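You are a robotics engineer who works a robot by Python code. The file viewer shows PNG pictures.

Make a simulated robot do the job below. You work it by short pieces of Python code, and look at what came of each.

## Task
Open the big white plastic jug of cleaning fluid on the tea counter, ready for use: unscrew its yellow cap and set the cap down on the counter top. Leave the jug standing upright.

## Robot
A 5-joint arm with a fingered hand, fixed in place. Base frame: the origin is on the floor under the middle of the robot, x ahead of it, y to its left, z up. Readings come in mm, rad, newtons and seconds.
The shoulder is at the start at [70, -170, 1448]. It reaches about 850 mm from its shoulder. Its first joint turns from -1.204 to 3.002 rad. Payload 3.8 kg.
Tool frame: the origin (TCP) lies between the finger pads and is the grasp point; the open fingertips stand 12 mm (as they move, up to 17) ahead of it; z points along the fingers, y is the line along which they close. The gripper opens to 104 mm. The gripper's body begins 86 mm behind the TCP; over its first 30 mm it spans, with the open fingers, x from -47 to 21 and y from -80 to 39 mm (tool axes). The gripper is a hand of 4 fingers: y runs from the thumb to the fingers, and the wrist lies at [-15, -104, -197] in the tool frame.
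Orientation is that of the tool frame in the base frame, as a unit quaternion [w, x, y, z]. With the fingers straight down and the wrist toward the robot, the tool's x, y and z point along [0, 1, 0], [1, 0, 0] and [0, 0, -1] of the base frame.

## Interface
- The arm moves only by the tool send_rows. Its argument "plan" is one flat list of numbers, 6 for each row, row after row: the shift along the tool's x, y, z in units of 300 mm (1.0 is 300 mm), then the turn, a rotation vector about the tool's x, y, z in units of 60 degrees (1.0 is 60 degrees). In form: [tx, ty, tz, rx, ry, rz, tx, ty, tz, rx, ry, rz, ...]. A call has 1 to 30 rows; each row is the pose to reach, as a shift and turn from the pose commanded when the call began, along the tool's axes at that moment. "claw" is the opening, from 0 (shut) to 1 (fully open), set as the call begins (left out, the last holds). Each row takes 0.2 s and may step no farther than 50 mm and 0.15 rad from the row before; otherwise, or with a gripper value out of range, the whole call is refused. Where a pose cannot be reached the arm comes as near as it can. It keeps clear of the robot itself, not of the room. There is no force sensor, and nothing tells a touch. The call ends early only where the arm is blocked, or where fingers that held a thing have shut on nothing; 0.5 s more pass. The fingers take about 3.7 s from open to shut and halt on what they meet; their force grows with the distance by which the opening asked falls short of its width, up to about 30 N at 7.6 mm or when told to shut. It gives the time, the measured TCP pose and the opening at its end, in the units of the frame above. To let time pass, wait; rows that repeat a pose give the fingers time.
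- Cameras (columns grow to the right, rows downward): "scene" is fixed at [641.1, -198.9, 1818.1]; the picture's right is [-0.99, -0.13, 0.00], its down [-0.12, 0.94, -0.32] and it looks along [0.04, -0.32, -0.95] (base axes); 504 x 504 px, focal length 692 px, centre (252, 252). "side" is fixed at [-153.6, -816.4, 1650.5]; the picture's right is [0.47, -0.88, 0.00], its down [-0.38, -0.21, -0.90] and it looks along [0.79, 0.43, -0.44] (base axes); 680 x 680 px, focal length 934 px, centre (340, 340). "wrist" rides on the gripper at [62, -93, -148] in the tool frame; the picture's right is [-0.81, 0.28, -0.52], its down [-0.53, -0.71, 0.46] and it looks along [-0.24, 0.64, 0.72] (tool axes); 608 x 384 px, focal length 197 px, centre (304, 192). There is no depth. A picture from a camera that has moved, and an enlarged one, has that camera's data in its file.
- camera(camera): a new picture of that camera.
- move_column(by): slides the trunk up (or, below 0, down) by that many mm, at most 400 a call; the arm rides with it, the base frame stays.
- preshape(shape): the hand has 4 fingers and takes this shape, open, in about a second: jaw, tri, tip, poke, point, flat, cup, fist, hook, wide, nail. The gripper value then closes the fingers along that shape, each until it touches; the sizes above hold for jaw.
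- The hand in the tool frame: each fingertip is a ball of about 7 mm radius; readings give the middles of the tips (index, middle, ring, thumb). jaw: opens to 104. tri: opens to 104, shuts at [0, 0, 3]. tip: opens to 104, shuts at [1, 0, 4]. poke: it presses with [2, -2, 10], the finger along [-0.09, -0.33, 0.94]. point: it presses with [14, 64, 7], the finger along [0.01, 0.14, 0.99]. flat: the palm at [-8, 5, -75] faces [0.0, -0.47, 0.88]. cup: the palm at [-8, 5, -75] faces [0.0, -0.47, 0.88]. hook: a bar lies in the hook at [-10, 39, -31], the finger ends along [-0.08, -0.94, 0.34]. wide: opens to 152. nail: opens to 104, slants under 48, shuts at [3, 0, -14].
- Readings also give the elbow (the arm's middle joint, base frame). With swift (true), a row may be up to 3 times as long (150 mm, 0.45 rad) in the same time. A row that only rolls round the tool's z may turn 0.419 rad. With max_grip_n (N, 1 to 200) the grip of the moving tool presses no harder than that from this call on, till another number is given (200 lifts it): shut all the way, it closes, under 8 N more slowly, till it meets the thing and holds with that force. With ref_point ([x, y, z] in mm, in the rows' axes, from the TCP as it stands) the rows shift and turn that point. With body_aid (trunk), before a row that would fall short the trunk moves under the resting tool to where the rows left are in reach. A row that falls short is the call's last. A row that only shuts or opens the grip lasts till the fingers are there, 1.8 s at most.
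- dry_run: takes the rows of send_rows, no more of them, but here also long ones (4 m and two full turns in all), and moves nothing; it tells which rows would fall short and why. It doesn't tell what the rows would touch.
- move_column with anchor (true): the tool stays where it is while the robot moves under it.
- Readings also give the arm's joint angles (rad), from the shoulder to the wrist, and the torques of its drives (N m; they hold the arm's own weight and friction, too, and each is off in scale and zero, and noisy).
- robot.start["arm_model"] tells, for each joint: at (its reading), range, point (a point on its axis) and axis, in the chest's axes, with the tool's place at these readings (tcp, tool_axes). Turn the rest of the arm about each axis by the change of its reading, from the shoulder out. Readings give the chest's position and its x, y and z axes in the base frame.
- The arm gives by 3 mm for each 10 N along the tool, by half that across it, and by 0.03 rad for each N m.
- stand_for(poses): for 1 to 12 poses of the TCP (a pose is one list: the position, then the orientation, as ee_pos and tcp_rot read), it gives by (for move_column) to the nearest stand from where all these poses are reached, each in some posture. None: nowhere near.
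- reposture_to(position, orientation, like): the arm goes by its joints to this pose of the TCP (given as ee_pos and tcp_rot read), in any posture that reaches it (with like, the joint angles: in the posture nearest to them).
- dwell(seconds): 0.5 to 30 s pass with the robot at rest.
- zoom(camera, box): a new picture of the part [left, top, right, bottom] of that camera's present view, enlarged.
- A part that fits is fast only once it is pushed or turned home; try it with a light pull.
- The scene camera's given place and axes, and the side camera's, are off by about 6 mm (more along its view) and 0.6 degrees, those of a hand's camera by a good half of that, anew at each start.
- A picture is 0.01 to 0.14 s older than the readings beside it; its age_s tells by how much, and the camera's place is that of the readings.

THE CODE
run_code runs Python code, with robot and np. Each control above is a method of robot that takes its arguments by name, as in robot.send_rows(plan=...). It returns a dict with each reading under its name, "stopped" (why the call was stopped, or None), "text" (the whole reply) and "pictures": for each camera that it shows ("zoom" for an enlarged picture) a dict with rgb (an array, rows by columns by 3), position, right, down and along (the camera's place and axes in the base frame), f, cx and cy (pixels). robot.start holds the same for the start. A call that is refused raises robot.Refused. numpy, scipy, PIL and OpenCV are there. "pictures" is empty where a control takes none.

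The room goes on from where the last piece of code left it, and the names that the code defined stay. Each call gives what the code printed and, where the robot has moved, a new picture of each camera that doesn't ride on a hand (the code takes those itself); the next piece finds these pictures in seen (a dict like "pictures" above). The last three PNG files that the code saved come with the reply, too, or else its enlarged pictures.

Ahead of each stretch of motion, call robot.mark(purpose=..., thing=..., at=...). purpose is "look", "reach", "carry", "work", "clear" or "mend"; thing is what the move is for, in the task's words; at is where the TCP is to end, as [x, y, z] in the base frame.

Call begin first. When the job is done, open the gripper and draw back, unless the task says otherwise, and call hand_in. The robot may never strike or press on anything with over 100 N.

Request:
begin()

```text
The code runs in /workdir/runs/start0.
time: 0.0
ee_pos: [562.1, -450.4, 1153.4]
tcp_rot: [0.0, 0.708, 0.707, 0.001]
finger_gap: 103.6
shape: jaw
fingertips: [[6.3, 58.6, 3.0], [-10.7, 59.3, 4.2], [-27.8, 58.8, 0.7], [0.6, -58.7, 2.2]]
joint angles: [-0.925, 2.272, 0.0, 1.51, 0.0, 0.061, 2.272]
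joint torques: [13.7, 6.32, 0.76, -3.58, -0.04, -0.37, 0.02]
elbow: [262.1, -430.4, 1556.7]
trunk travel left (down, up): [-901.0, 39.0]
chest position: [0.8, -0.3, 1449.4]
chest axes: [[1.0, 0.0, -0.0001], [0.0, 1.0, 0.0003], [0.0001, -0.0003, 1.0]]
at 0 s; pictures: scene, side
```

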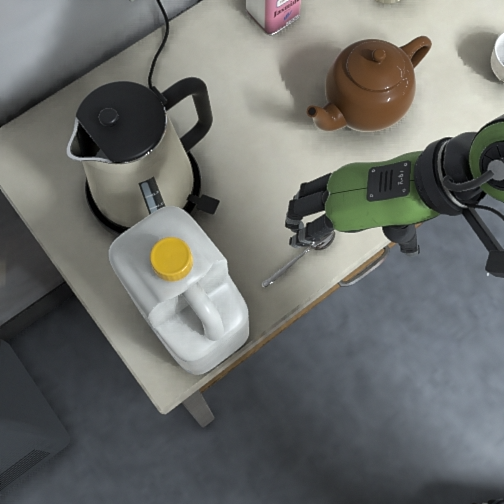

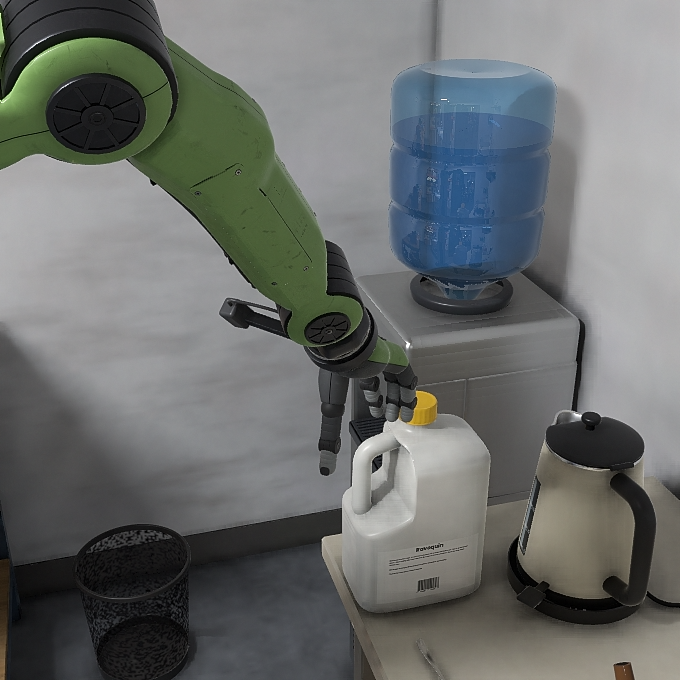

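```python
import pprint
s=robot.start
for k,v in s.items():
    if k!='pictures': print(k, v)
for k,p in s['pictures'].items():
    print(k,{a:b for a,b in p.items() if a!='rgb'})
z1=robot.zoom(camera='scene',box=[90,190,290,390])
z2=robot.zoom(camera='side',box=[300,370,550,620])
w=robot.camera(camera='wrist')
from PIL import Image
Image.fromarray(z1['pictures']['zoom']['rgb']).save('a.png')
Image.fromarray(z2['pictures']['zoom']['rgb']).save('b.png')
Image.fromarray(w['pictures']['wrist']['rgb']).save('c.png')
for z in (z1,z2,w):
  for k,p in z['pictures'].items():
    print(k,p['rgb'].shape,{a:b for a,b in p.items() if a!='rgb'})
```

```text
stopped None
text time: 0.0
ee_pos: [562.1, -450.4, 1153.4]
tcp_rot: [0.0, 0.708, 0.707, 0.001]
finger_gap: 103.6
shape: jaw
fingertips: [[6.3, 58.6, 3.0], [-10.7, 59.3, 4.2], [-27.8, 58.8, 0.7], [0.6, -58.7, 2.2]]
joint angles: [-0.925, 2.272, 0.0, 1.51, 0.0, 0.061, 2.272]
joint torques: [13.7, 6.32, 0.76, -3.58, -0.04, -0.37, 0.02]
elbow: [262.1, -430.4, 1556.7]
trunk travel left (down, up): [-901.0, 39.0]
chest position: [0.8, -0.3, 1449.4]
chest axes: [[1.0, 0.0, -0.0001], [0.0, 1.0, 0.0003], [0.0001, -0.0003, 1.0]]
time 0.0
ee_pos [562.1, -450.4, 1153.4]
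tcp_rot [0.0, 0.708, 0.707, 0.001]
finger_gap 103.6
shape jaw
fingertips [[6.3, 58.6, 3.0], [-10.7, 59.3, 4.2], [-27.8, 58.8, 0.7], [0.6, -58.7, 2.2]]
joint angles [-0.925, 2.272, 0.0, 1.51, 0.0, 0.061, 2.272]
joint torques [13.7, 6.32, 0.76, -3.58, -0.04, -0.37, 0.02]
elbow [262.1, -430.4, 1556.7]
trunk travel left (down, up) [-901.0, 39.0]
chest position [0.8, -0.3, 1449.4]
chest axes [[1.0, 0.0, -0.0001], [0.0, 1.0, 0.0003], [0.0001, -0.0003, 1.0]]
arm_model {'at': [-0.92485, 2.27224, 0.0, 1.50988, 0.0, 0.06109, 2.27224], 'range': [[-1.15192, 2.96706], [-0.40143, 2.56563], [0.0, 0.0], [0.03491, 2.51327], [0.0, 0.0], [-2.00713, 2.00713], [-3.00197, 3.00197]], 'point': [[69.9, -100.0, 0.1], [69.9, -169.2, 0.1], [122.4, -247.0, 39.7], [262.7, -428.5, 108.4], [334.2, -455.4, 51.2], [456.1, -464.4, -97.9], [489.2, -464.4, -141.8]], 'axis': [[0.0, -1.0, 0.0003], [-0.602, 0.0002, 0.7985], [0.0, 0.0, 0.0], [0.61, 0.6454, 0.4597], [0.0, 0.0, 0.0], [0.61, 0.6454, 0.4597], [0.602, -0.0002, -0.7985]], 'slides': [False, False, False, False, False, False, False], 'tcp': [560.6, -449.4, -295.1], 'tool_axes': [[0.0, 1.0, -0.0002], [1.0, 0.0, 0.0002], [0.0002, -0.0002, -1.0]]}
scene {'position': array([ 641.1, -198.9, 1818.1]), 'right': array([-0.9918, -0.128 ,  0.    ]), 'down': array([-0.1211,  0.9382, -0.3242]), 'along': array([ 0.0415, -0.3216, -0.946 ]), 'f': 692.4, 'cx': 252.0, 'cy': 252.0, 'age_s': 0.041}
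wrist {'position': array([ 467.5, -387.7, 1300.1]), 'right': array([ 0.2736, -0.8107,  0.5176]), 'down': array([-0.7129, -0.5321, -0.4566]), 'along': array([ 0.6456, -0.2442, -0.7236]), 'f': 196.7, 'cx': 304.0, 'cy': 192.0, 'age_s': 0.05}
side {'position': array([-153.6, -816.4, 1650.5]), 'right': array([ 0.4749, -0.88  ,  0.    ]), 'down': array([-0.3845, -0.2075, -0.8995]), 'along': array([ 0.7916,  0.4272, -0.4369]), 'f': 934.1, 'cx': 340.0, 'cy': 340.0, 'age_s': 0.02}
zoom (504, 504, 3) {'position': array([ 641.1, -198.9, 1818.1]), 'right': array([-0.9918, -0.128 ,  0.    ]), 'down': array([-0.1211,  0.9382, -0.3242]), 'along': array([ 0.0415, -0.3216, -0.946 ]), 'f': 1744.8, 'cx': 408.2, 'cy': 156.2, 'age_s': 0.041}
zoom (680, 680, 3) {'position': array([-153.6, -816.4, 1650.5]), 'right': array([ 0.4749, -0.88  ,  0.    ]), 'down': array([-0.3845, -0.2075, -0.8995]), 'along': array([ 0.7916,  0.4272, -0.4369]), 'f': 2540.9, 'cx': 108.8, 'cy': -81.6, 'age_s': 0.02}
wrist (384, 608, 3) {'position': array([ 467.5, -387.7, 1300.1]), 'right': array([ 0.2736, -0.8107,  0.5176]), 'down': array([-0.7129, -0.5321, -0.4566]), 'along': array([ 0.6456, -0.2442, -0.7236]), 'f': 196.7, 'cx': 304.0, 'cy': 192.0, 'age_s': 0.05}
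at 0 s; pictures: a.png, b.png, c.png
```

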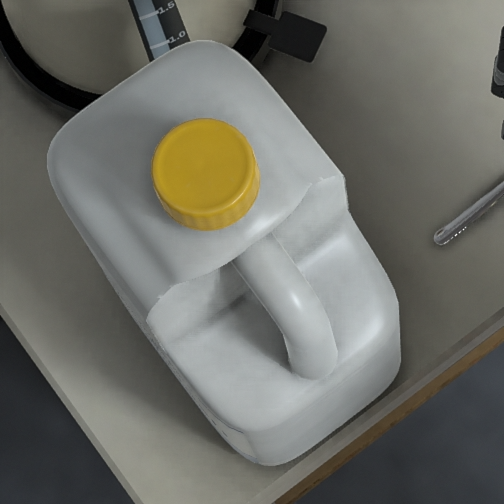

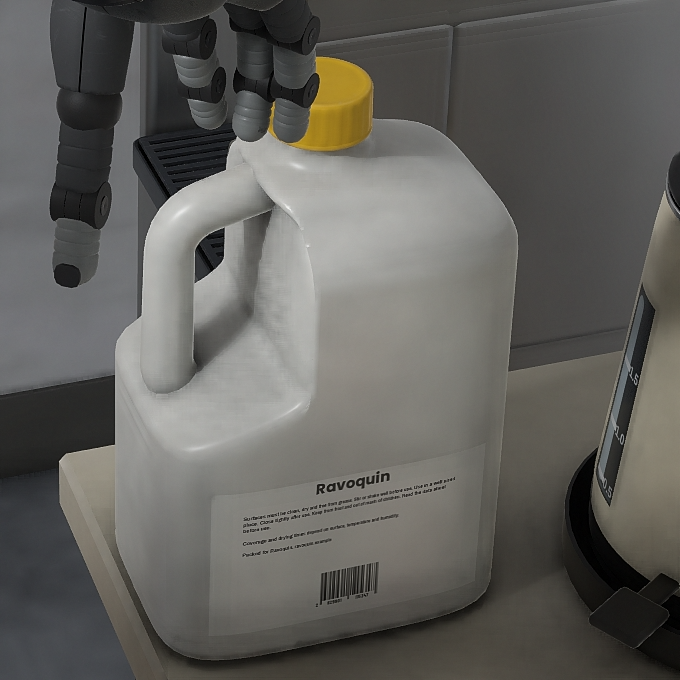

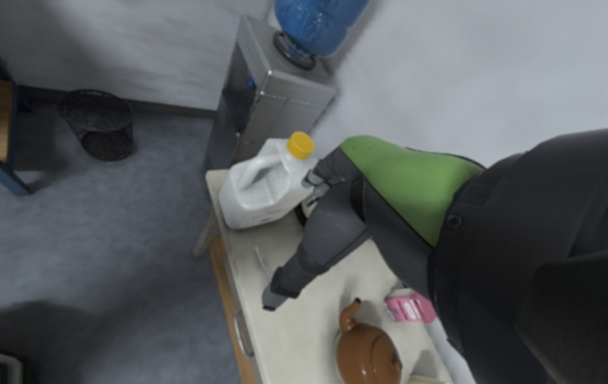

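```python
import cv2
from scipy.spatial.transform import Rotation as Rot
from scipy.optimize import least_squares
np.set_printoptions(precision=3,suppress=True,linewidth=160)
def ray(p,u,v):
    d=p['along']+p['right']*(u-p['cx'])/p['f']+p['down']*(v-p['cy'])/p['f']
    return np.array(p['position'],float),d/np.linalg.norm(d)
def proj(p,X):
    d=np.array(X,float)-p['position']
    return np.stack([p['cx']+p['f']*(d@p['right'])/(d@p['along']),p['cy']+p['f']*(d@p['down'])/(d@p['along'])],-1)
def tri(rs):
    A=np.zeros((3,3));b=np.zeros(3)
    for o,d in rs:
        M=np.eye(3)-np.outer(d,d);A+=M;b+=M@o
    X=np.linalg.solve(A,b)
    return X,[np.linalg.norm(np.cross(X-o,d)) for o,d in rs]
def onz(p,u,v,z):
    o,d=ray(p,u,v);return o+d*(z-o[2])/d[2]
P1=z1['pictures']['zoom'];P2=z2['pictures']['zoom'];PW=w['pictures']['wrist']
SC=s['pictures']['scene'];SD=s['pictures']['side']
print('cap top',tri([ray(P1,204,167),ray(P2,322,80)]),tri([ray(P1,204,167),ray(P2,322,80),ray(PW,302,142)]))
print('corner',tri([ray(SC,162,413),ray(P2,62,456)]),tri([ray(SC,162,413),ray(P2,62,456),ray(PW,207,171)]))
zc=robot.zoom(camera='scene',box=[130,216,214,300])['pictures']['zoom']
zd=robot.zoom(camera='side',box=[360,350,474,464])['pictures']['zoom']
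Image.fromarray(zc['rgb']).save('a.png');Image.fromarray(zd['rgb']).save('b.png')
zw=robot.zoom(camera='wrist',box=[200,110,360,240])['pictures']['zoom']
Image.fromarray(zw['rgb']).save('c.png')
```

```text
cap top (array([ 761.752, -430.254, 1089.844]), [np.float64(0.3059753837721147), np.float64(0.3059753837719778)]) (array([ 762.229, -427.952, 1085.886]), [np.float64(3.1369829596513674), np.float64(3.6584525291684757), np.float64(6.0121977165750256)])
corner (array([ 780.839, -284.189,  814.986]), [np.float64(0.04174576946535708), np.float64(0.04174576946516795)]) (array([ 779.107, -281.518,  813.791]), [np.float64(3.2818708603448172), np.float64(3.390289104094615), np.float64(6.6501259578875525)])
at 0 s; pictures: a.png, b.png, c.png
```

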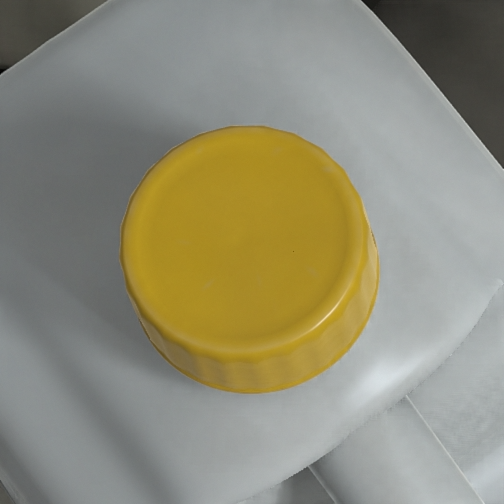

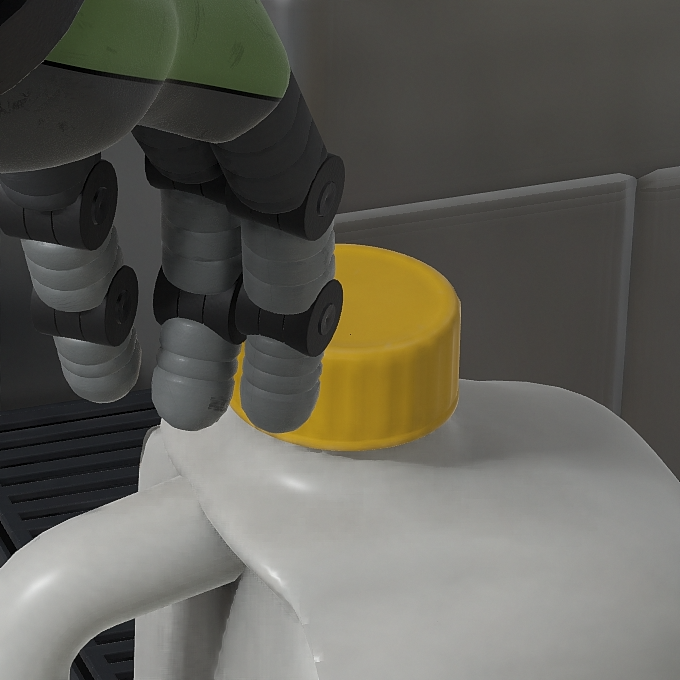

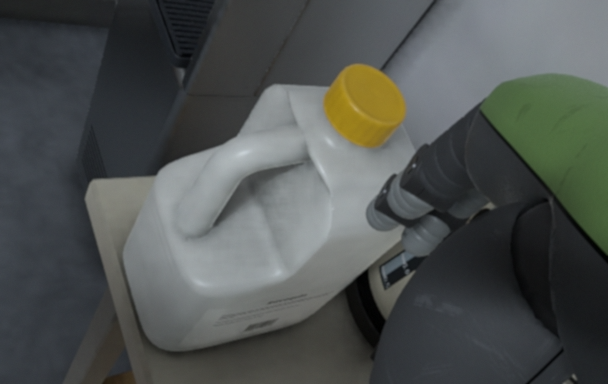

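```python
AM=s['arm_model']
q0=np.array(AM['at']);rng=np.array(AM['range']);pts=np.array(AM['point']);axs=np.array(AM['axis'])
J=[0,1,3,5,6]
for j in J: axs[j]/=np.linalg.norm(axs[j])
T0=np.array(AM['tcp']);R0=np.array(AM['tool_axes']).T
CH0=np.array(s['chest position'])
def rotm(a,t):
    K=np.array([[0,-a[2],a[1]],[a[2],0,-a[0]],[-a[1],a[0],0]])
    return np.eye(3)+np.sin(t)*K+(1-np.cos(t))*K@K
def fk(q,cz=1449.4,full=False):
    R=np.eye(3);t=np.zeros(3);P=[]
    for j in J:
        P.append(R@pts[j]+t)
        Rj=rotm(axs[j],q[j]-q0[j]);tj=pts[j]-Rj@pts[j]
        t=R@tj+t;R=R@Rj
    c=np.array([CH0[0],CH0[1],cz])
    if full: return R@T0+t+c,R@R0,np.array(P)+c
    return R@T0+t+c,R@R0
def q7(x):
    q=np.zeros(7);q[J]=x[:5];return q
def quat2R(q): return Rot.from_quat([q[1],q[2],q[3],q[0]]).as_matrix()
def R2quat(R):
    x=Rot.from_matrix(R).as_quat();return [float(x[3]),float(x[0]),float(x[1]),float(x[2])]
lo=np.r_[rng[J,0],1449.4-901];hi=np.r_[rng[J,1],1449.4+39]
def ik6(p,R,x0):
    def f(x):
        a,b=fk(q7(x),x[5]);return np.r_[a-p,200*Rot.from_matrix(b@R.T).as_rotvec()]
    r=least_squares(f,np.clip(x0,lo+1e-6,hi-1e-6),bounds=(lo,hi),x_scale=[1,1,1,1,1,300])
    return r.x,np.linalg.norm(r.fun)
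Rdown=np.array([[0,1,0],[1,0,0],[0,0,-1.]])
def Rz(d): return rotm([0,0,1],np.radians(d))
print(fk(q0,full=True))
cap=np.array([762,-429,1078.])
rs=np.random.RandomState(0)
for yaw in range(-180,180,15):
    sols=[];best=None
    for k in range(12):
        x,e=ik6(cap,Rz(yaw)@Rdown,rs.uniform(lo,hi))
        if best is None or e<best[1]: best=(x,e)
        if e<0.5 and not any(np.abs(x-y)[:5].max()<0.02 for y in sols): sols.append(x)
    print(yaw,sols if sols else ('no',best))
```

```text
(array([ 561.4, -449.7, 1154.3]), array([[ 0.,  1.,  0.],
       [ 1.,  0., -0.],
       [-0.,  0., -1.]]), array([[  70.7, -100.3, 1449.5],
       [  70.7, -169.5, 1449.5],
       [ 263.5, -428.8, 1557.8],
       [ 456.9, -464.7, 1351.5],
       [ 490. , -464.7, 1307.6]]))
-180 ('no', (array([   1.402,    0.343,    0.263,   -1.76 ,    2.787, 1324.407]), np.float64(144.15963509533483)))
-165 ('no', (array([   1.336,    0.354,    0.328,   -1.721,    2.534, 1343.887]), np.float64(143.0582926758572)))
-150 ('no', (array([   1.271,    0.366,    0.395,   -1.66 ,    2.269, 1360.596]), np.float64(141.73837176301745)))
-135 ('no', (array([   1.212,    0.38 ,    0.461,   -1.581,    1.991, 1371.96 ]), np.float64(138.39772983935913)))
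-120 ('no', (array([   1.165,    0.393,    0.522,   -1.492,    1.708, 1376.217]), np.float64(131.40989939235263)))
-105 ('no', (array([   1.135,    0.401,    0.57 ,   -1.401,    1.429, 1373.62 ]), np.float64(119.80959829362645)))
-90 ('no', (array([   1.124,    0.405,    0.6  ,   -1.315,    1.16 , 1366.3  ]), np.float64(103.45522405953466)))
-75 ('no', (array([   1.129,    0.402,    0.607,   -1.235,    0.906, 1356.97 ]), np.float64(82.88589577930507)))
-60 ('no', (array([   1.153,    0.394,    0.584,   -1.164,    0.666, 1347.635]), np.float64(59.0857952538353)))
-45 ('no', (array([   1.202,    0.382,    0.517,   -1.097,    0.432, 1337.778]), np.float64(33.44859844557018)))
-30 ('no', (array([   1.334,    0.372,    0.344,   -1.032,    0.183, 1312.291]), np.float64(9.409268929543078)))
-15 ('no', (array([   1.663,    0.38 ,    0.035,   -1.013,   -0.112, 1208.5  ]), np.float64(13.833237847232246)))
0 ('no', (array([   1.766,    0.37 ,    0.035,   -1.101,   -0.333, 1148.998]), np.float64(39.42418586621069)))
15 ('no', (array([   1.806,    0.357,    0.035,   -1.159,   -0.544, 1128.588]), np.float64(67.19924970295628)))
30 ('no', (array([   1.815,    0.344,    0.035,   -1.216,   -0.766, 1126.614]), np.float64(94.05026522930879)))
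45 ('no', (array([   1.806,    0.331,    0.035,   -1.28 ,   -1.008, 1136.451]), np.float64(118.24127883650007)))
60 ('no', (array([   1.783,    0.321,    0.035,   -1.354,   -1.277, 1153.877]), np.float64(138.2097368554956)))
75 ('no', (array([   1.753,    0.315,    0.035,   -1.439,   -1.573, 1175.236]), np.float64(152.56340584263427)))
90 ('no', (array([   1.719,    0.314,    0.035,   -1.526,   -1.886, 1197.83 ]), np.float64(160.51193998671553)))
105 ('no', (array([   1.684,    0.317,    0.035,   -1.605,   -2.196, 1220.347]), np.float64(162.44459760004472)))
120 ('no', (array([   1.649,    0.322,    0.035,   -1.662,   -2.487, 1242.49 ]), np.float64(160.00857625269433)))
135 ('no', (array([   1.591,    0.325,    0.085,   -1.723,   -2.756, 1263.292]), np.float64(155.3452938411692)))
150 ('no', (array([   1.529,    0.329,    0.144,   -1.762,   -3.002, 1283.659]), np.float64(150.33336331672683)))
165 ('no', (array([   1.466,    0.339,    0.203,   -1.775,    3.002, 1304.048]), np.float64(146.52597003730025)))
at 0 s; pictures: none, as the robot has not moved
```

```python
def Rgrip(a,c,b):
    # a: azimuth of tool y; c: elevation of tool y (fingers higher); b: pivot about tool y
    return Rz(a)@rotm([0,-1,0],np.radians(c))@Rdown@rotm([0,1,0],np.radians(b))
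def ikb(p,a,c,cz,x0,off=np.zeros(3)):
    def f(x):
        P,R=fk(q7(x),cz);return np.r_[P+R@off-p,200*Rot.from_matrix(R@Rgrip(a,c,x[5]).T).as_rotvec()]
    l=np.r_[lo[:5],-100];h=np.r_[hi[:5],100]
    r=least_squares(f,np.clip(x0,l+1e-6,h-1e-6),bounds=(l,h),x_scale=[1,1,1,1,1,57])
    return r.x,np.linalg.norm(r.fun)
for c in (3,6,9):
  for cz in (1150,1230,1300,1370,1440):
    out=[];x=np.array([1.3,.37,.5,-1,.2,0])
    for a in range(-70,31,10):
        x,e=ikb(cap,a,c,cz,np.array([1.3,.37,.5,-1,x[4],x[5]]),np.array([0,0,3.]))
        out.append('%d:%s'%(a,'b%.0f/e%.2f'%(x[5],x[2]) if e<.5 else 'X%.0f'%e))
    print(c,cz,' '.join(out))
```

```text
3 1150 -70:b42/e1.13 -60:b29/e0.90 -50:b21/e0.69 -40:b14/e0.46 -30:X3 -20:X7 -10:X7 0:X2 10:b-30/e0.71 20:b-47/e1.04 30:b-69/e1.32
3 1230 -70:b41/e1.13 -60:b27/e0.92 -50:b18/e0.74 -40:b11/e0.57 -30:b4/e0.42 -20:b-2/e0.29 -10:b-11/e0.39 0:b-21/e0.61 10:b-33/e0.85 20:b-48/e1.09 30:b-67/e1.28
3 1300 -70:b42/e1.10 -60:b26/e0.89 -50:b17/e0.71 -40:b9/e0.55 -30:b2/e0.41 -20:b-4/e0.34 -10:b-13/e0.44 0:b-22/e0.63 10:b-33/e0.84 20:b-47/e1.04 30:b-64/e1.19
3 1370 -70:b46/e1.01 -60:b27/e0.79 -50:b17/e0.59 -40:b9/e0.38 -30:X2 -20:X4 -10:X2 0:b-22/e0.48 10:b-33/e0.72 20:b-46/e0.91 30:b-62/e1.04
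3 1440 -70:b62/e0.74 -60:b29/e0.57 -50:X1 -40:X9 -30:X14 -20:X16 -10:X13 0:X8 10:b-31/e0.36 20:b-44/e0.66 30:b-59/e0.80
6 1150 -70:b45/e1.20 -60:b30/e0.98 -50:b21/e0.80 -40:b13/e0.63 -30:b6/e0.46 -20:b-1/e0.31 -10:b-9/e0.37 0:b-20/e0.60 10:b-33/e0.86 20:b-49/e1.12 30:b-70/e1.34
6 1230 -70:b44/e1.20 -60:b29/e1.00 -50:b19/e0.84 -40:b10/e0.71 -30:b3/e0.61 -20:b-5/e0.57 -10:b-13/e0.63 0:b-23/e0.76 10:b-35/e0.95 20:b-49/e1.14 30:b-67/e1.30
6 1300 -70:b47/e1.16 -60:b28/e0.97 -50:b18/e0.81 -40:b9/e0.69 -30:b2/e0.60 -20:b-6/e0.58 -10:b-14/e0.63 0:b-24/e0.76 10:b-35/e0.92 20:b-48/e1.08 30:b-65/e1.20
6 1370 -70:b58/e1.04 -60:b29/e0.87 -50:b18/e0.71 -40:b9/e0.56 -30:b2/e0.45 -20:b-6/e0.41 -10:b-14/e0.49 0:b-24/e0.64 10:b-34/e0.80 20:b-47/e0.95 30:b-62/e1.05
6 1440 -70:b78/e0.09 -60:b32/e0.67 -50:b20/e0.44 -40:X3 -30:X8 -20:X9 -10:X7 0:X2 10:b-33/e0.53 20:b-45/e0.71 30:b-60/e0.81
9 1150 -70:b48/e1.26 -60:b32/e1.06 -50:b21/e0.89 -40:b13/e0.75 -30:b5/e0.64 -20:b-3/e0.59 -10:b-12/e0.63 0:b-22/e0.77 10:b-35/e0.96 20:b-51/e1.18 30:b-70/e1.35
9 1230 -70:b49/e1.26 -60:b30/e1.08 -50:b19/e0.93 -40:b11/e0.82 -30:b2/e0.74 -20:b-6/e0.72 -10:b-15/e0.76 0:b-25/e0.87 10:b-36/e1.02 20:b-50/e1.18 30:b-68/e1.31
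9 1300 -70:b55/e1.21 -60:b31/e1.04 -50:b19/e0.90 -40:b10/e0.79 -30:b2/e0.73 -20:b-7/e0.71 -10:b-15/e0.76 0:b-25/e0.85 10:b-36/e0.99 20:b-49/e1.12 30:b-65/e1.21
9 1370 -70:X4 -60:b32/e0.94 -50:b20/e0.80 -40:b10/e0.68 -30:b2/e0.61 -20:b-6/e0.59 -10:b-15/e0.64 0:b-24/e0.74 10:b-35/e0.87 20:b-47/e0.99 30:b-62/e1.06
9 1440 -70:X1 -60:b35/e0.74 -50:b21/e0.57 -40:b12/e0.37 -30:X2 -20:X4 -10:X2 0:b-23/e0.43 10:b-34/e0.62 20:b-46/e0.75 30:b-60/e0.81
at 0 s; pictures: none, as the robot has not moved
```

```python
xh,e=ikb(cap+[0,0,50],-60,5,1280,np.array([1.3,.37,.5,-1,.5,25]),np.array([0,0,3.]))
qh=q7(xh);print(xh,e)
pa,_=fk(q0);pb,Rb=fk(qh)
for t in np.linspace(0,1,11):
    p,R,P=fk(q0+(qh-q0)*t,full=True)
    u=(pb-pa)/np.linalg.norm(pb-pa)
    print(round(t,1),p,'dev',round(np.linalg.norm(np.cross(p-pa,u))),'elbow',P[2],'wrist',P[3],'z',R[:,2])
print(robot.stand_for(poses=[list(map(float,pb))+R2quat(Rb)]))
def rows_from(p0,R0_,poses):
    out=[]
    for p,R in poses:
        out+=list(R0_.T@(np.array(p)-p0)/300)+list(Rot.from_matrix(R0_.T@R).as_rotvec()/np.radians(60))
    return [float(v) for v in out]
pc=np.array(s['ee_pos']);Rc=quat2R(s['tcp_rot'])
print(robot.dry_run(plan=rows_from(pc,Rc,[(pb,Rb)]))['text'])
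poses=[fk(q0+(qh-q0)*t) for t in np.linspace(0,1,26)[1:]]
print(robot.dry_run(plan=rows_from(pc,Rc,poses))['text'])
```

```text
[ 1.107  0.414  0.977 -1.27   0.902 27.979] 9.822059509268993e-13
0.0 [ 561.4 -449.7 1154.3] dev 0 elbow [ 263.5 -428.8 1557.8] wrist [ 456.9 -464.7 1351.5] z [ 0. -0. -1.]
0.1 [ 590.236 -537.938 1237.247] dev 106 elbow [ 203.552 -464.819 1555.685] wrist [ 432.57  -518.648 1394.735] z [ 0.287 -0.104 -0.952]
0.2 [ 585.465 -622.515 1303.004] dev 210 elbow [ 150.944 -490.674 1530.413] wrist [ 401.712 -563.13  1415.881] z [ 0.478 -0.233 -0.847]
0.3 [ 560.047 -694.978 1338.846] dev 294 elbow [ 114.003 -505.473 1486.723] wrist [ 374.848 -595.611 1415.395] z [ 0.566 -0.358 -0.743]
0.4 [ 531.609 -747.067 1340.655] dev 347 elbow [  98.595 -508.704 1432.173] wrist [ 361.318 -613.932 1398.178] z [ 0.576 -0.449 -0.683]
0.5 [ 517.411 -771.804 1314.244] dev 361 elbow [ 107.23  -500.255 1375.988] wrist [ 367.505 -616.439 1372.744] z [ 0.549 -0.483 -0.682]
0.6 [ 529.286 -764.493 1273.809] dev 338 elbow [ 138.69  -480.413 1327.65 ] wrist [ 395.523 -602.077 1349.71 ] z [ 0.518 -0.447 -0.729]
0.7 [ 570.092 -723.436 1237.9  ] dev 284 elbow [ 188.203 -449.86  1295.461] wrist [ 442.631 -570.48  1339.833] z [ 0.502 -0.341 -0.795]
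0.8 [ 632.799 -650.266 1224.093] dev 208 elbow [ 248.167 -409.647 1285.267] wrist [ 501.505 -522.013 1351.941] z [ 0.497 -0.183 -0.848]
0.9 [ 702.497 -549.809 1243.988] dev 114 elbow [ 309.292 -361.158 1299.567] wrist [ 561.354 -457.791 1391.105] z [ 0.484 -0.002 -0.875]
1.0 [ 760.666 -429.504 1300.039] dev 0 elbow [ 362.009 -306.063 1337.113] wrist [ 609.727 -379.66  1457.41 ] z [ 0.445  0.168 -0.88 ]
{'stopped': None, 'text': 'by: 0.0', 'by': 0.0, 'pictures': {}}
would fall short: row 1 (row 1: the arm can't take that pose from this posture; short by 164.0 mm and 0.75 rad; another posture of the arm reaches the last pose; with body_aid the robot looks for a place from which the rows are in reach)
fingertips at the last pose, as now bent (base frame): [[794.0, -475.0, 1305.0], [782.0, -484.0, 1296.0], [768.0, -493.0, 1292.0], [731.0, -377.0, 1292.0]]
every row is in reach
fingertips at the last pose, as now bent (base frame): [[794.0, -475.0, 1305.0], [782.0, -484.0, 1296.0], [768.0, -493.0, 1292.0], [731.0, -377.0, 1292.0]]
at 0 s; pictures: scene, side
```

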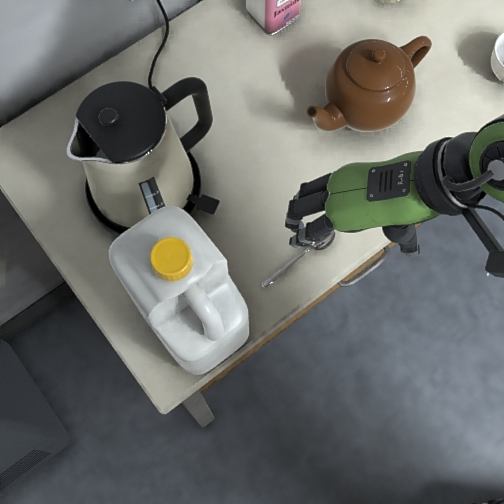

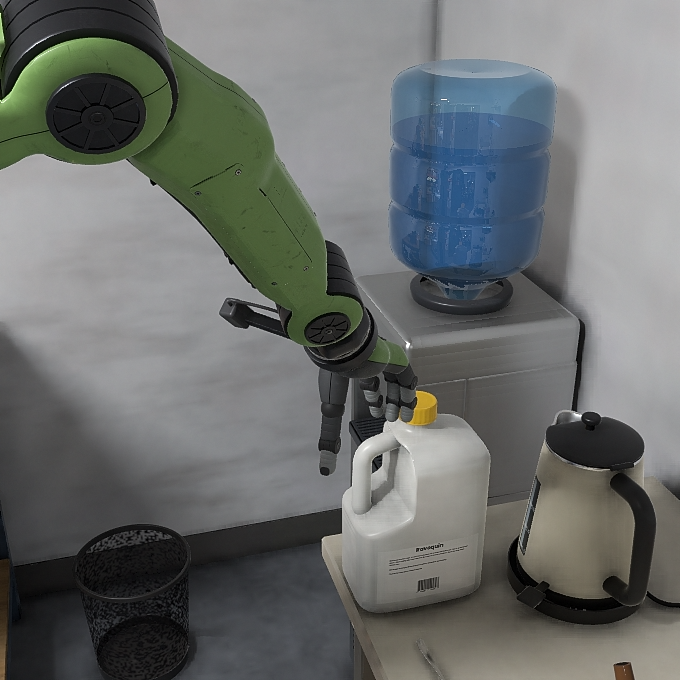

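```python
for n,(u,v) in dict(corner=(162,413),back_corner=(0,128),back=(215,0),front=(390,246),spoon0=(264,285),spoon1=(325,238),switch=(212,207)).items():
    print(n,onz(SC,u,v,814))
print('kettle knob',tri([ray(SC,108,116),ray(SD,591,417)]),'spout',tri([ray(SC,312,110),ray(SD,622,664)]))
# elbow-up family
for a in range(-150,91,30):
    best=min((ikb(cap,a,5,cz,np.array([-1.1,2.5,.7,0,r,b]),np.array([0,0,3.]))+(cz,) for cz in (1050,1150,1250) for r,b in((2,-50),(-2,50),(0,0))),key=lambda t:t[1])
    print(a,best)
# straight path
def mkpath(N):
    xa=q0[J];xb=qh[J]
    X0=np.array([xa+(xb-xa)*t for t in np.linspace(0,1,N+1)])
    def f(v):
        X=np.vstack([xa,v.reshape(-1,5),xb]);F=[fk(q7(x)) for x in X]
        P=np.array([a for a,b in F])
        r=[Rot.from_matrix(F[i+1][1]@F[i][1].T).as_rotvec() for i in range(N)]
        return np.r_[np.diff(P,axis=0).ravel(),150*np.ravel(r),60*np.diff(X,axis=0).ravel()]
    r=least_squares(f,X0[1:-1].ravel(),bounds=(np.tile(lo[:5]+.05,N-1),np.tile(hi[:5]-.05,N-1)),max_nfev=15)
    return np.vstack([xa,r.x.reshape(-1,5),xb])
XP=mkpath(8)
for x in XP:
    p,R,P=fk(q7(x),full=True);print(x,p,'wrist',P[3],'z',R[:,2])
```

```text
corner [ 780.951 -284.239  814.   ]
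back_corner [1120.742 -699.891  814.   ]
back [ 809.144 -994.678  814.   ]
front [ 475.959 -577.082  814.   ]
spoon0 [ 660.462 -490.384  814.   ]
spoon1 [ 576.311 -577.333  814.   ]
switch [ 756.897 -606.194  814.   ]
kettle knob (array([ 876.282, -613.885, 1056.473]), [np.float64(1.2729657691458625), np.float64(1.2729657691457876)]) spout (array([ 621.   , -730.256,  927.273]), [np.float64(0.4942559156839888), np.float64(0.49425591568383487)])
-150 (array([ 1.375,  0.384,  0.515, -1.856,  2.269,  5.361]), np.float64(161.17331017499748), 1250)
-120 (array([ 0.952,  0.466,  1.173, -1.454,  1.789, 43.034]), np.float64(127.66169136275715), 1250)
-90 (array([ 1.008,  0.503,  1.4  , -1.089,  1.64 , 75.379]), np.float64(39.64751123719023), 1050)
-60 (array([-0.717,  2.566,  1.215, -0.051, -2.44 , 59.216]), np.float64(8.84389282907319), 1050)
-30 (array([-0.856,  2.566,  1.04 ,  0.315, -3.002, 26.362]), np.float64(42.983042500466155), 1150)
0 (array([-0.821,  2.566,  1.065,  0.344,  2.544, -4.872]), np.float64(65.7133912794867), 1150)
30 (array([ -0.736,   2.566,   1.371,  -0.106,   1.709, -47.498]), np.float64(59.791630023306226), 1150)
60 (array([ -0.539,   2.566,   1.378,   0.085,   1.309, -60.343]), np.float64(84.74761241660224), 1050)
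90 (array([ -0.541,   2.566,   1.217,   0.575,   1.005, -49.329]), np.float64(146.362795968746), 1050)
[-0.925  2.272  1.51   0.061  2.272] [ 561.4 -449.7 1154.3] wrist [ 456.9 -464.7 1351.5] z [ 0. -0. -1.]
[-0.714  2.017  1.7   -0.156  2.136] [ 549.442 -455.534 1184.023] wrist [ 402.38 -469.3  1352.  ] z [ 0.225  0.052 -0.973]
[-0.47   1.668  1.826 -0.332  1.907] [ 545.931 -459.095 1207.809] wrist [ 361.468 -464.907 1334.19 ] z [ 0.461  0.08  -0.884]
[-0.198  1.268  1.871 -0.505  1.606] [ 563.878 -457.917 1221.781] wrist [ 357.291 -440.618 1305.775] z [ 0.65   0.044 -0.759]
[ 0.067  0.945  1.848 -0.71   1.341] [ 599.706 -452.885 1233.389] wrist [ 391.87  -404.957 1300.764] z [ 0.716 -0.029 -0.697]
[ 0.323  0.722  1.759 -0.921  1.147] [ 641.671 -446.955 1247.362] wrist [ 443.448 -377.983 1324.709] z [ 0.693 -0.063 -0.718]
[ 0.576  0.574  1.596 -1.103  1.019] [ 683.932 -441.3   1263.637] wrist [ 499.52  -366.176 1365.525] z [ 0.625 -0.033 -0.78 ]
[ 0.832  0.477  1.344 -1.23   0.942] [ 724.215 -435.742 1281.383] wrist [ 556.008 -367.914 1412.294] z [ 0.537  0.049 -0.842]
[ 1.107  0.414  0.977 -1.27   0.902] [ 760.666 -429.504 1300.039] wrist [ 609.727 -379.66  1457.41 ] z [ 0.445  0.168 -0.88 ]
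at 0 s; pictures: none, as the robot has not moved
```

```python
from scipy.interpolate import CubicSpline
cs=CubicSpline(np.linspace(0,1,len(XP)),XP)
tt=np.linspace(0,1,19)[1:];tt=0.5*tt+0.5*(3*tt**2-2*tt**3)
poses=[fk(q7(cs(t))) for t in tt]
plan=rows_from(pc,Rc,poses)
d=robot.dry_run(plan=plan);print(d['text'])
LOG=[]
def show(r):
    LOG.append(r)
    p,R=fk(np.array(r['joint angles']),r['chest position'][2])
    print(r['stopped'],'t',r['time'],'pos',r['ee_pos'],'gap',r['finger_gap'],'tips',r['fingertips'],'\n  q',r['joint angles'],'tau',r['joint torques'],'chest',r['chest position'],'model err',np.array(r['ee_pos'])-p,Rot.from_matrix(quat2R(r['tcp_rot'])@R.T).as_rotvec())
def tipsW(r): return np.array(r['ee_pos'])+np.array(r['fingertips'])@quat2R(r['tcp_rot']).T
if d['text'].startswith('every'):
    robot.mark(purpose='reach',thing='yellow cap of the jug',at=[761,-430,1135])
    r=robot.preshape(shape='tri');show(r)
    r=robot.send_rows(plan=plan,claw=0.7);show(r);print(r['text'])
    W1=robot.camera(camera='wrist')['pictures']['wrist'];r1=r
    Image.fromarray(W1['rgb']).save('c.png')
```

```text
every row is in reach
fingertips at the last pose, as now bent (base frame): [[794.0, -475.0, 1305.0], [782.0, -484.0, 1296.0], [768.0, -493.0, 1292.0], [731.0, -377.0, 1292.0]]
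None t 0.9 pos [562.1, -450.5, 1153.3] gap 102.2 tips [[9.0, 57.3, 2.5], [-9.3, 59.0, 4.4], [-24.2, -6.8, -49.4], [0.6, -58.7, 2.2]] 
  q [-0.925, 2.272, 0.0, 1.51, 0.0, 0.061, 2.272] tau [14.06, 6.5, 0.79, -3.65, 0.0, -0.34, 0.0] chest [0.7, -0.3, 1449.4] model err [ 0.819 -0.771 -0.864] [ 0.002 -0.001 -0.001]
None t 5.0 pos [760.5, -427.3, 1300.1] gap 73.3 tips [[9.3, 42.6, 4.2], [-8.8, 43.5, 3.8], [-25.2, -6.6, -55.5], [0.3, -43.3, 3.1]] 
  q [1.107, 0.412, 0.0, 0.984, 0.0, -1.278, 0.901] tau [19.34, 2.73, 0.8, 5.0, -0.05, 0.67, -0.08] chest [0.9, -0.1, 1449.4] model err [ 0.344  0.31  -1.176] [ 0.001 -0.001  0.003]
time: 5.0
ee_pos: [760.5, -427.3, 1300.1]
tcp_rot: [-0.023, 0.933, 0.263, 0.244]
finger_gap: 73.3
shape: tri
fingertips: [[9.3, 42.6, 4.2], [-8.8, 43.5, 3.8], [-25.2, -6.6, -55.5], [0.3, -43.3, 3.1]]
joint angles: [1.107, 0.412, 0.0, 0.984, 0.0, -1.278, 0.901]
joint torques: [19.34, 2.73, 0.8, 5.0, -0.05, 0.67, -0.08]
elbow: [360.9, -307.2, 1335.9]
joints allow a turn about the tool's z of: [0.0, 0.0]
trunk travel left (down, up): [-901.0, 39.0]
chest position: [0.9, -0.1, 1449.4]
chest axes: [[1.0, 0.0, -0.0001], [0.0, 1.0, 0.0001], [0.0001, -0.0001, 1.0]]
at 5 s; pictures: scene, side, c.png
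```

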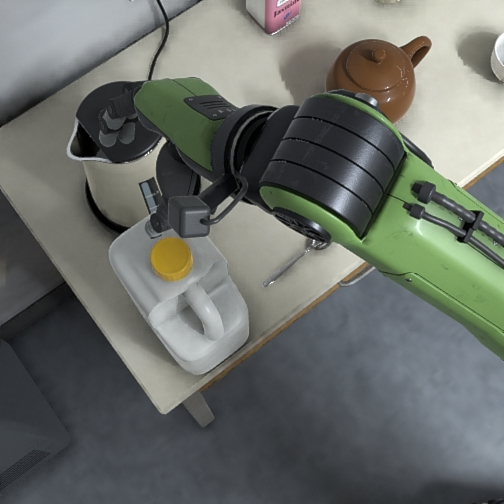

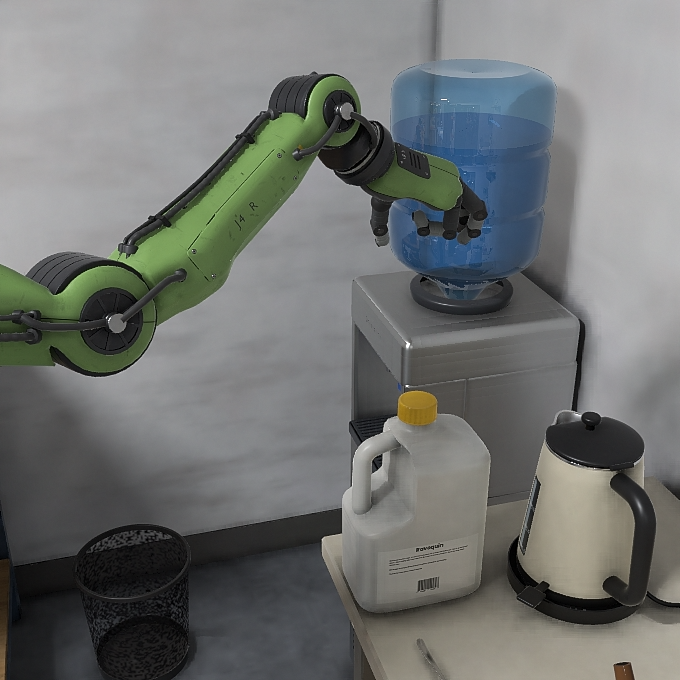

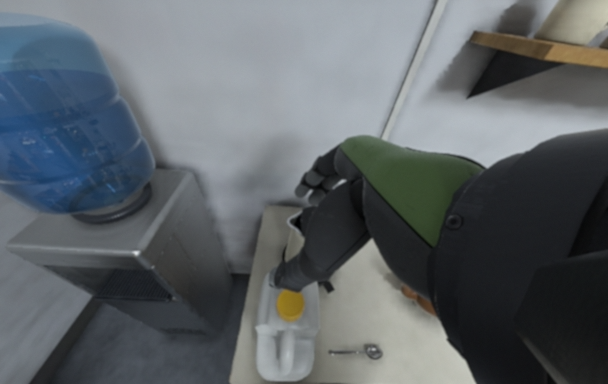

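```python
def Z(cam,box): return robot.zoom(camera=cam,box=box)['pictures']['zoom']
zd1=Z('side',[360,350,474,464]);zw1=Z('wrist',[238,270,342,336]);zsf1=Z('side',[370,160,494,284]);zcf1=Z('scene',[70,100,220,250])
JUG0_side=Z('side',[300,370,550,620]);JUG0_scene=Z('scene',[90,190,290,390])
r=robot.move_column(by=-165);show(r);r2=r
zd2=Z('side',[355,325,479,449]);zw2=Z('wrist',[210,170,400,290]);zc2=Z('scene',[115,180,225,290])
Image.fromarray(zd2['rgb']).save('a.png');Image.fromarray(zc2['rgb']).save('b.png');Image.fromarray(zw2['rgb']).save('c.png')
print(tipsW(r))
```

```text
None t 7.6 pos [761.0, -427.5, 1135.9] gap 73.3 tips [[9.3, 42.6, 4.2], [-8.8, 43.5, 3.8], [-25.2, -6.6, -55.5], [0.3, -43.3, 3.1]] 
  q [1.105, 0.412, 0.0, 0.986, 0.0, -1.276, 0.901] tau [18.68, 2.64, 0.84, 4.31, -0.09, 0.87, 0.05] chest [-0.1, 0.5, 1284.5] model err [ 0.725  0.051 -0.226] [0.    0.    0.001]
[[ 791.14  -458.986 1140.268]
 [ 777.975 -468.52  1132.245]
 [ 714.343 -443.325 1172.39 ]
 [ 740.877 -389.565 1129.531]]
at 8 s; pictures: scene, side, a.png, b.png, c.png
```

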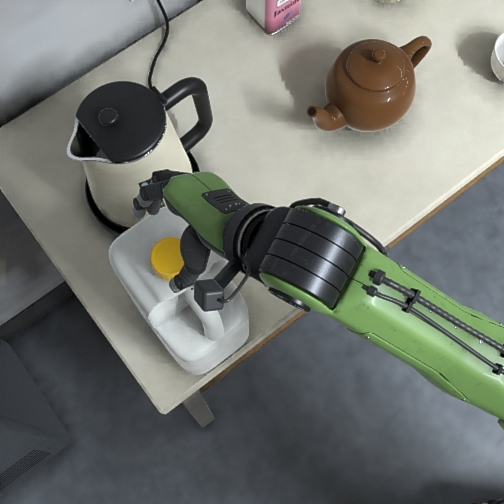

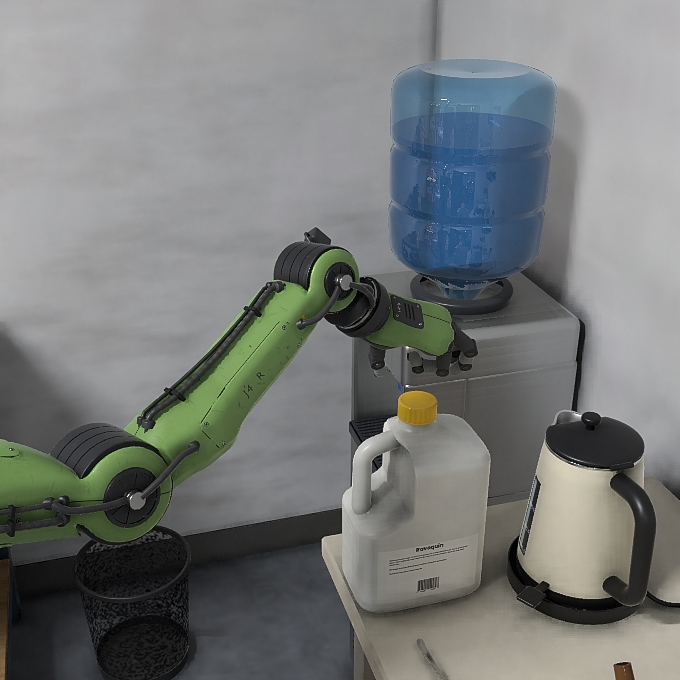

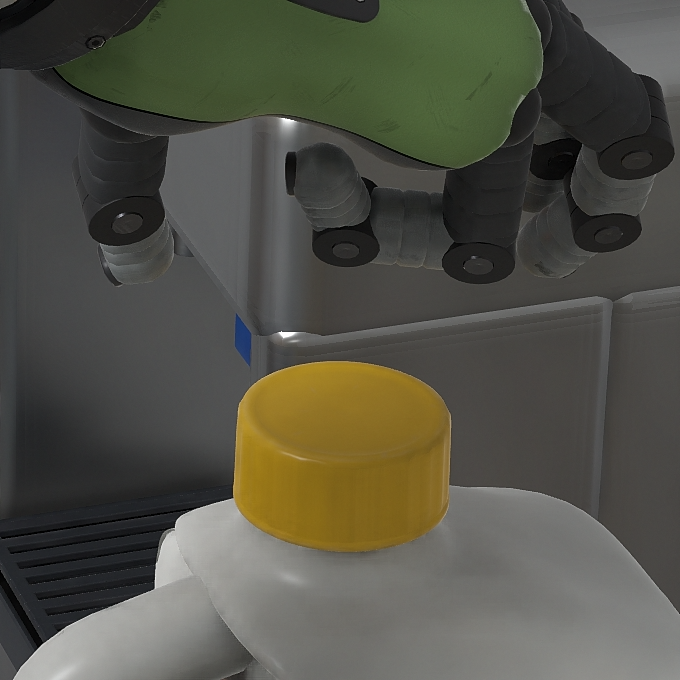

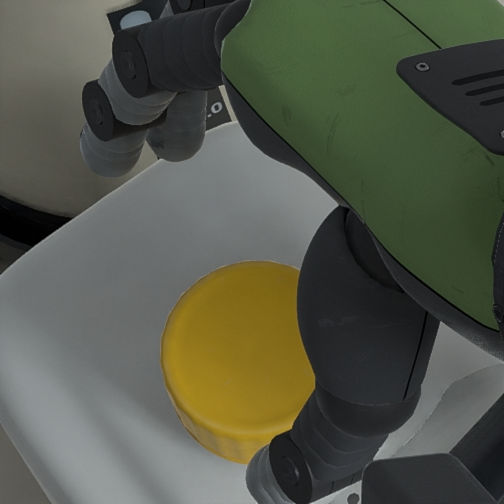

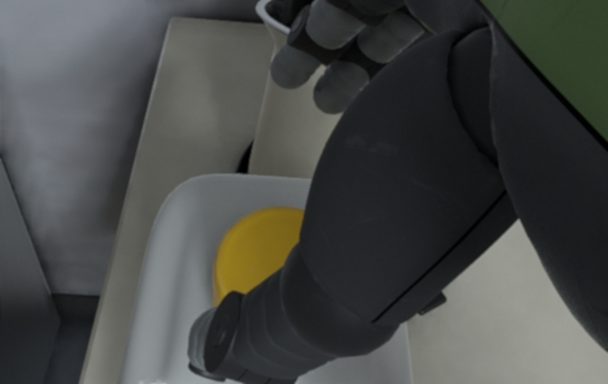

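```python
def overlay(p,r=None,cyl=None,name='a.png',gain=1.6,sc=1.5):
    im=np.clip(p['rgb'].astype(float)*gain,0,255).astype(np.uint8)
    im=cv2.resize(im,None,fx=sc,fy=sc,interpolation=cv2.INTER_CUBIC)
    if r is not None:
        for X in tipsW(r):
            uv=proj(p,X)*sc;rad=7*p['f']/((X-p['position'])@p['along'])*sc
            cv2.circle(im,(int(uv[0]),int(uv[1])),int(rad),(255,0,0),1)
    if cyl is not None:
        x,y,z,rad,h=cyl;th=np.linspace(0,2*np.pi,80)
        for zz in (z,z-h):
            uv=proj(p,np.c_[x+rad*np.cos(th),y+rad*np.sin(th),th*0+zz])*sc
            cv2.polylines(im,[uv.astype(np.int32)],True,(0,0,255),1)
    Image.fromarray(im).save(name)
cy=(761.8,-430.3,1089.8,23,22)
overlay(zd2,r2,cy,'a.png');overlay(zc2,r2,cy,'b.png');overlay(zw2,r2,cy,'c.png')
for p in (zd2,zc2,zw2): print(proj(p,tipsW(r2)))
```

```text
[[529.311 180.509]
 [545.195 247.128]
 [324.864 174.153]
 [143.002 247.783]]
[[126.455 145.795]
 [194.399 127.98 ]
 [438.248 197.738]
 [297.772 472.704]]
[[300.955  68.144]
 [344.983  93.722]
 [497.937 180.78 ]
 [238.907 329.215]]
at 8 s; pictures: a.png, b.png, c.png
```

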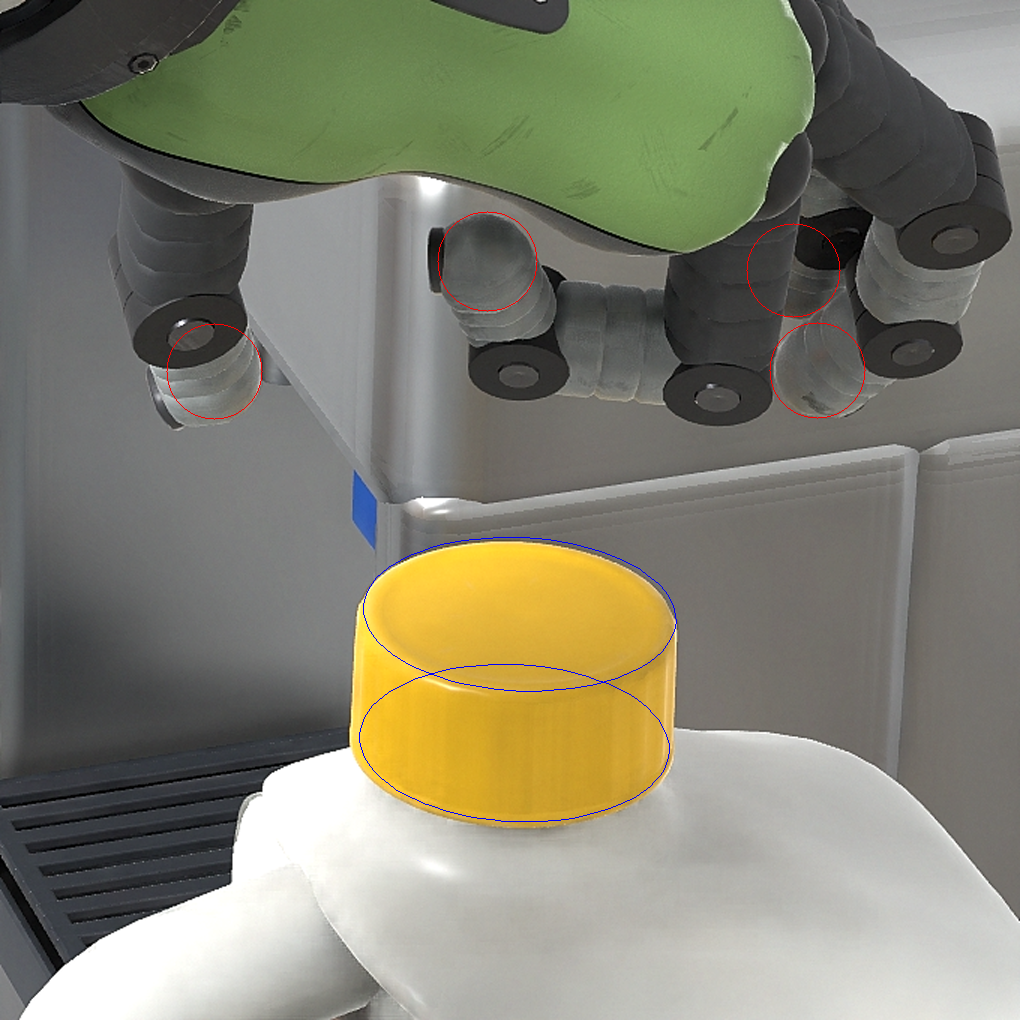

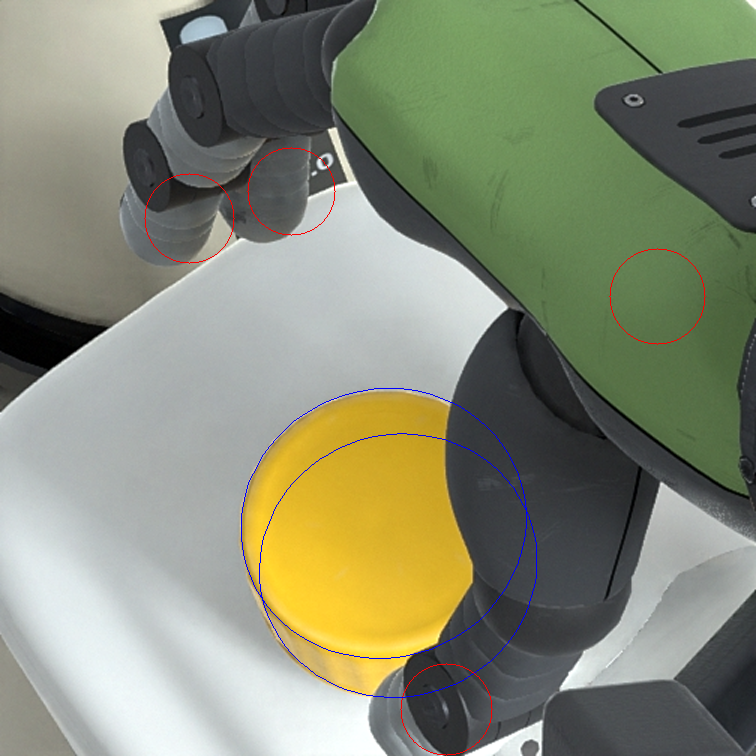

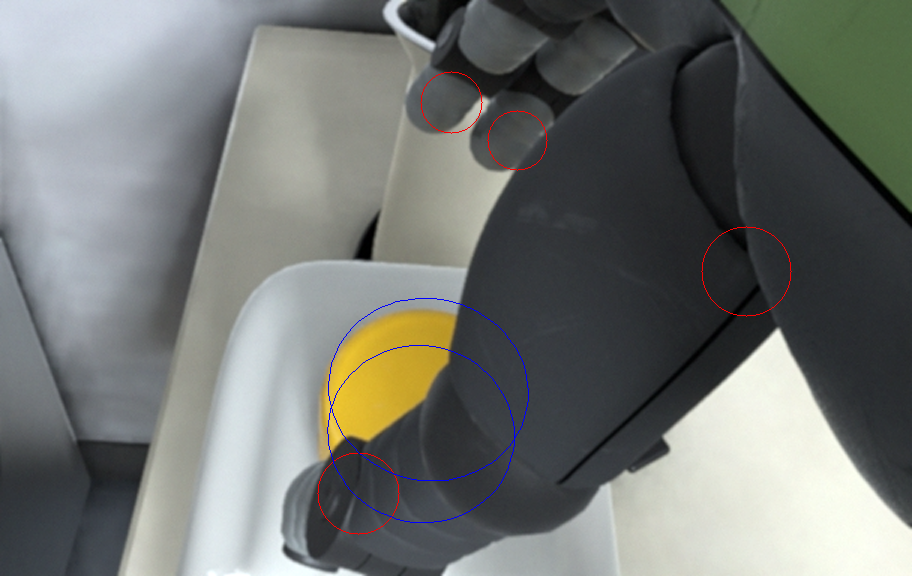

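```python
def corr(p,cam):
    p=dict(p)
    du,dv={'scene':(-25/1.5/zc2['f'],5/1.5/zc2['f']),'side':(1/1.5/zd2['f'],-1/1.5/zd2['f'])}[cam]
    p['cx']=p['cx']+du*p['f'];p['cy']=p['cy']+dv*p['f'];return p
def ymask(p):
    h=cv2.cvtColor(p['rgb'],cv2.COLOR_RGB2HSV)
    m=((h[...,0]>15)&(h[...,0]<35)&(h[...,1]>130)&(h[...,2]>50)).astype(np.uint8)
    return cv2.morphologyEx(m,cv2.MORPH_OPEN,np.ones((3,3)))
def ycont(p):
    c,_=cv2.findContours(ymask(p),cv2.RETR_EXTERNAL,cv2.CHAIN_APPROX_NONE)
    return max(c,key=cv2.contourArea)[:,0,:].astype(float)+0.5
TH=np.linspace(0,2*np.pi,120,endpoint=False);DIRS=np.c_[np.cos(TH[::3]),np.sin(TH[::3])]
def cylpts(x,y,z,rad,h):
    return np.vstack([np.c_[x+rr*np.cos(TH),y+rr*np.sin(TH),TH*0+zz] for rr,zz in((rad-1.5,z),(rad,z-1.5),(rad,z-h))])
def res(v,ps):
    out=[]
    for p,c in ps:
        uv=proj(p,cylpts(*v));k=np.linalg.norm(np.array(v[:3])-p['position'])/p['f']
        out.append(((uv@DIRS.T).max(0)-(c@DIRS.T).max(0)-.5)*k)
    return np.concatenate(out)
ps=[(corr(zc,'scene'),ycont(zc)),(corr(zd2,'side'),ycont(zd2))]
fit=least_squares(res,[760,-430,1090,23.5,22],args=(ps,));print(fit.x,np.abs(fit.fun).max())
for p in (zw,zw1):
    rr=res(fit.x,[(p,ycont(p))]);print('wrist offset mm',np.linalg.lstsq(np.c_[DIRS,np.ones(len(DIRS))],rr,rcond=None)[0])
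CAP=fit.x
def state(r): return np.array(r['ee_pos']),quat2R(r['tcp_rot'])
CZ=1284.5;OFF=np.array([0,0,3.5])
def gp(p,a,c=5,cz=None):
    x,e=ikb(np.array(p,float),a,c,cz or CZ,np.array([1.2,.38,.8,-1.1,-(a+22)/45,-(a+26)*.85]),OFF)
    assert e<0.3,(p,a,e)
    return fk(q7(x),cz or CZ),x
G=np.array([CAP[0],CAP[1],CAP[2]-11.5])
for a in range(-60,21,10):
    (p,R),x=gp(G,a)
    T=p+np.array([[9,29.5,4],[-9,29.5,4],[0,-30.7,3.2]])@R.T
    print(a,x,'tip depth under top',CAP[2]-T[:,2])
pc,Rc=state(r2)
print(robot.dry_run(plan=rows_from(pc,Rc,[gp(G+[0,0,25],-60)[0]]+[gp(G,a)[0] for a in range(-60,16,5)]))['text'])
```

```text
[ 757.984 -431.205 1091.706   23.032   22.961] 0.9026646810798761
wrist offset mm [6.711 0.654 0.088]
wrist offset mm [ 5.217 -3.445  0.184]
-60 [ 1.016  0.414  0.974 -1.196  0.925 26.843] tip depth under top [ 5.325 13.422 13.909]
-50 [ 1.122  0.4    0.82  -1.205  0.665 16.871] tip depth under top [ 6.803 12.008 13.89 ]
-40 [ 1.199  0.39   0.695 -1.183  0.432  8.834] tip depth under top [ 8.044 10.798 13.88 ]
-30 [ 1.249  0.38   0.608 -1.154  0.214  1.447] tip depth under top [ 9.2    9.653 13.877]
-20 [ 1.264  0.37   0.585 -1.135  0.006 -6.092] tip depth under top [10.376  8.473 13.879]
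-10 [  1.23    0.36    0.645  -1.133  -0.194 -14.407] tip depth under top [11.642  7.181 13.886]
0 [  1.154   0.352   0.776  -1.132  -0.388 -23.903] tip depth under top [13.017  5.752 13.902]
10 [  1.044   0.349   0.944  -1.097  -0.579 -35.053] tip depth under top [14.486  4.187 13.931]
20 [  0.905   0.353   1.118  -0.989  -0.769 -48.657] tip depth under top [15.989  2.527 13.978]
every row is in reach
fingertips at the last pose, as now bent (base frame): [[797.0, -414.0, 1077.0], [800.0, -427.0, 1089.0], [740.0, -415.0, 1139.0], [714.0, -442.0, 1076.0]]
at 8 s; pictures: scene, side
```

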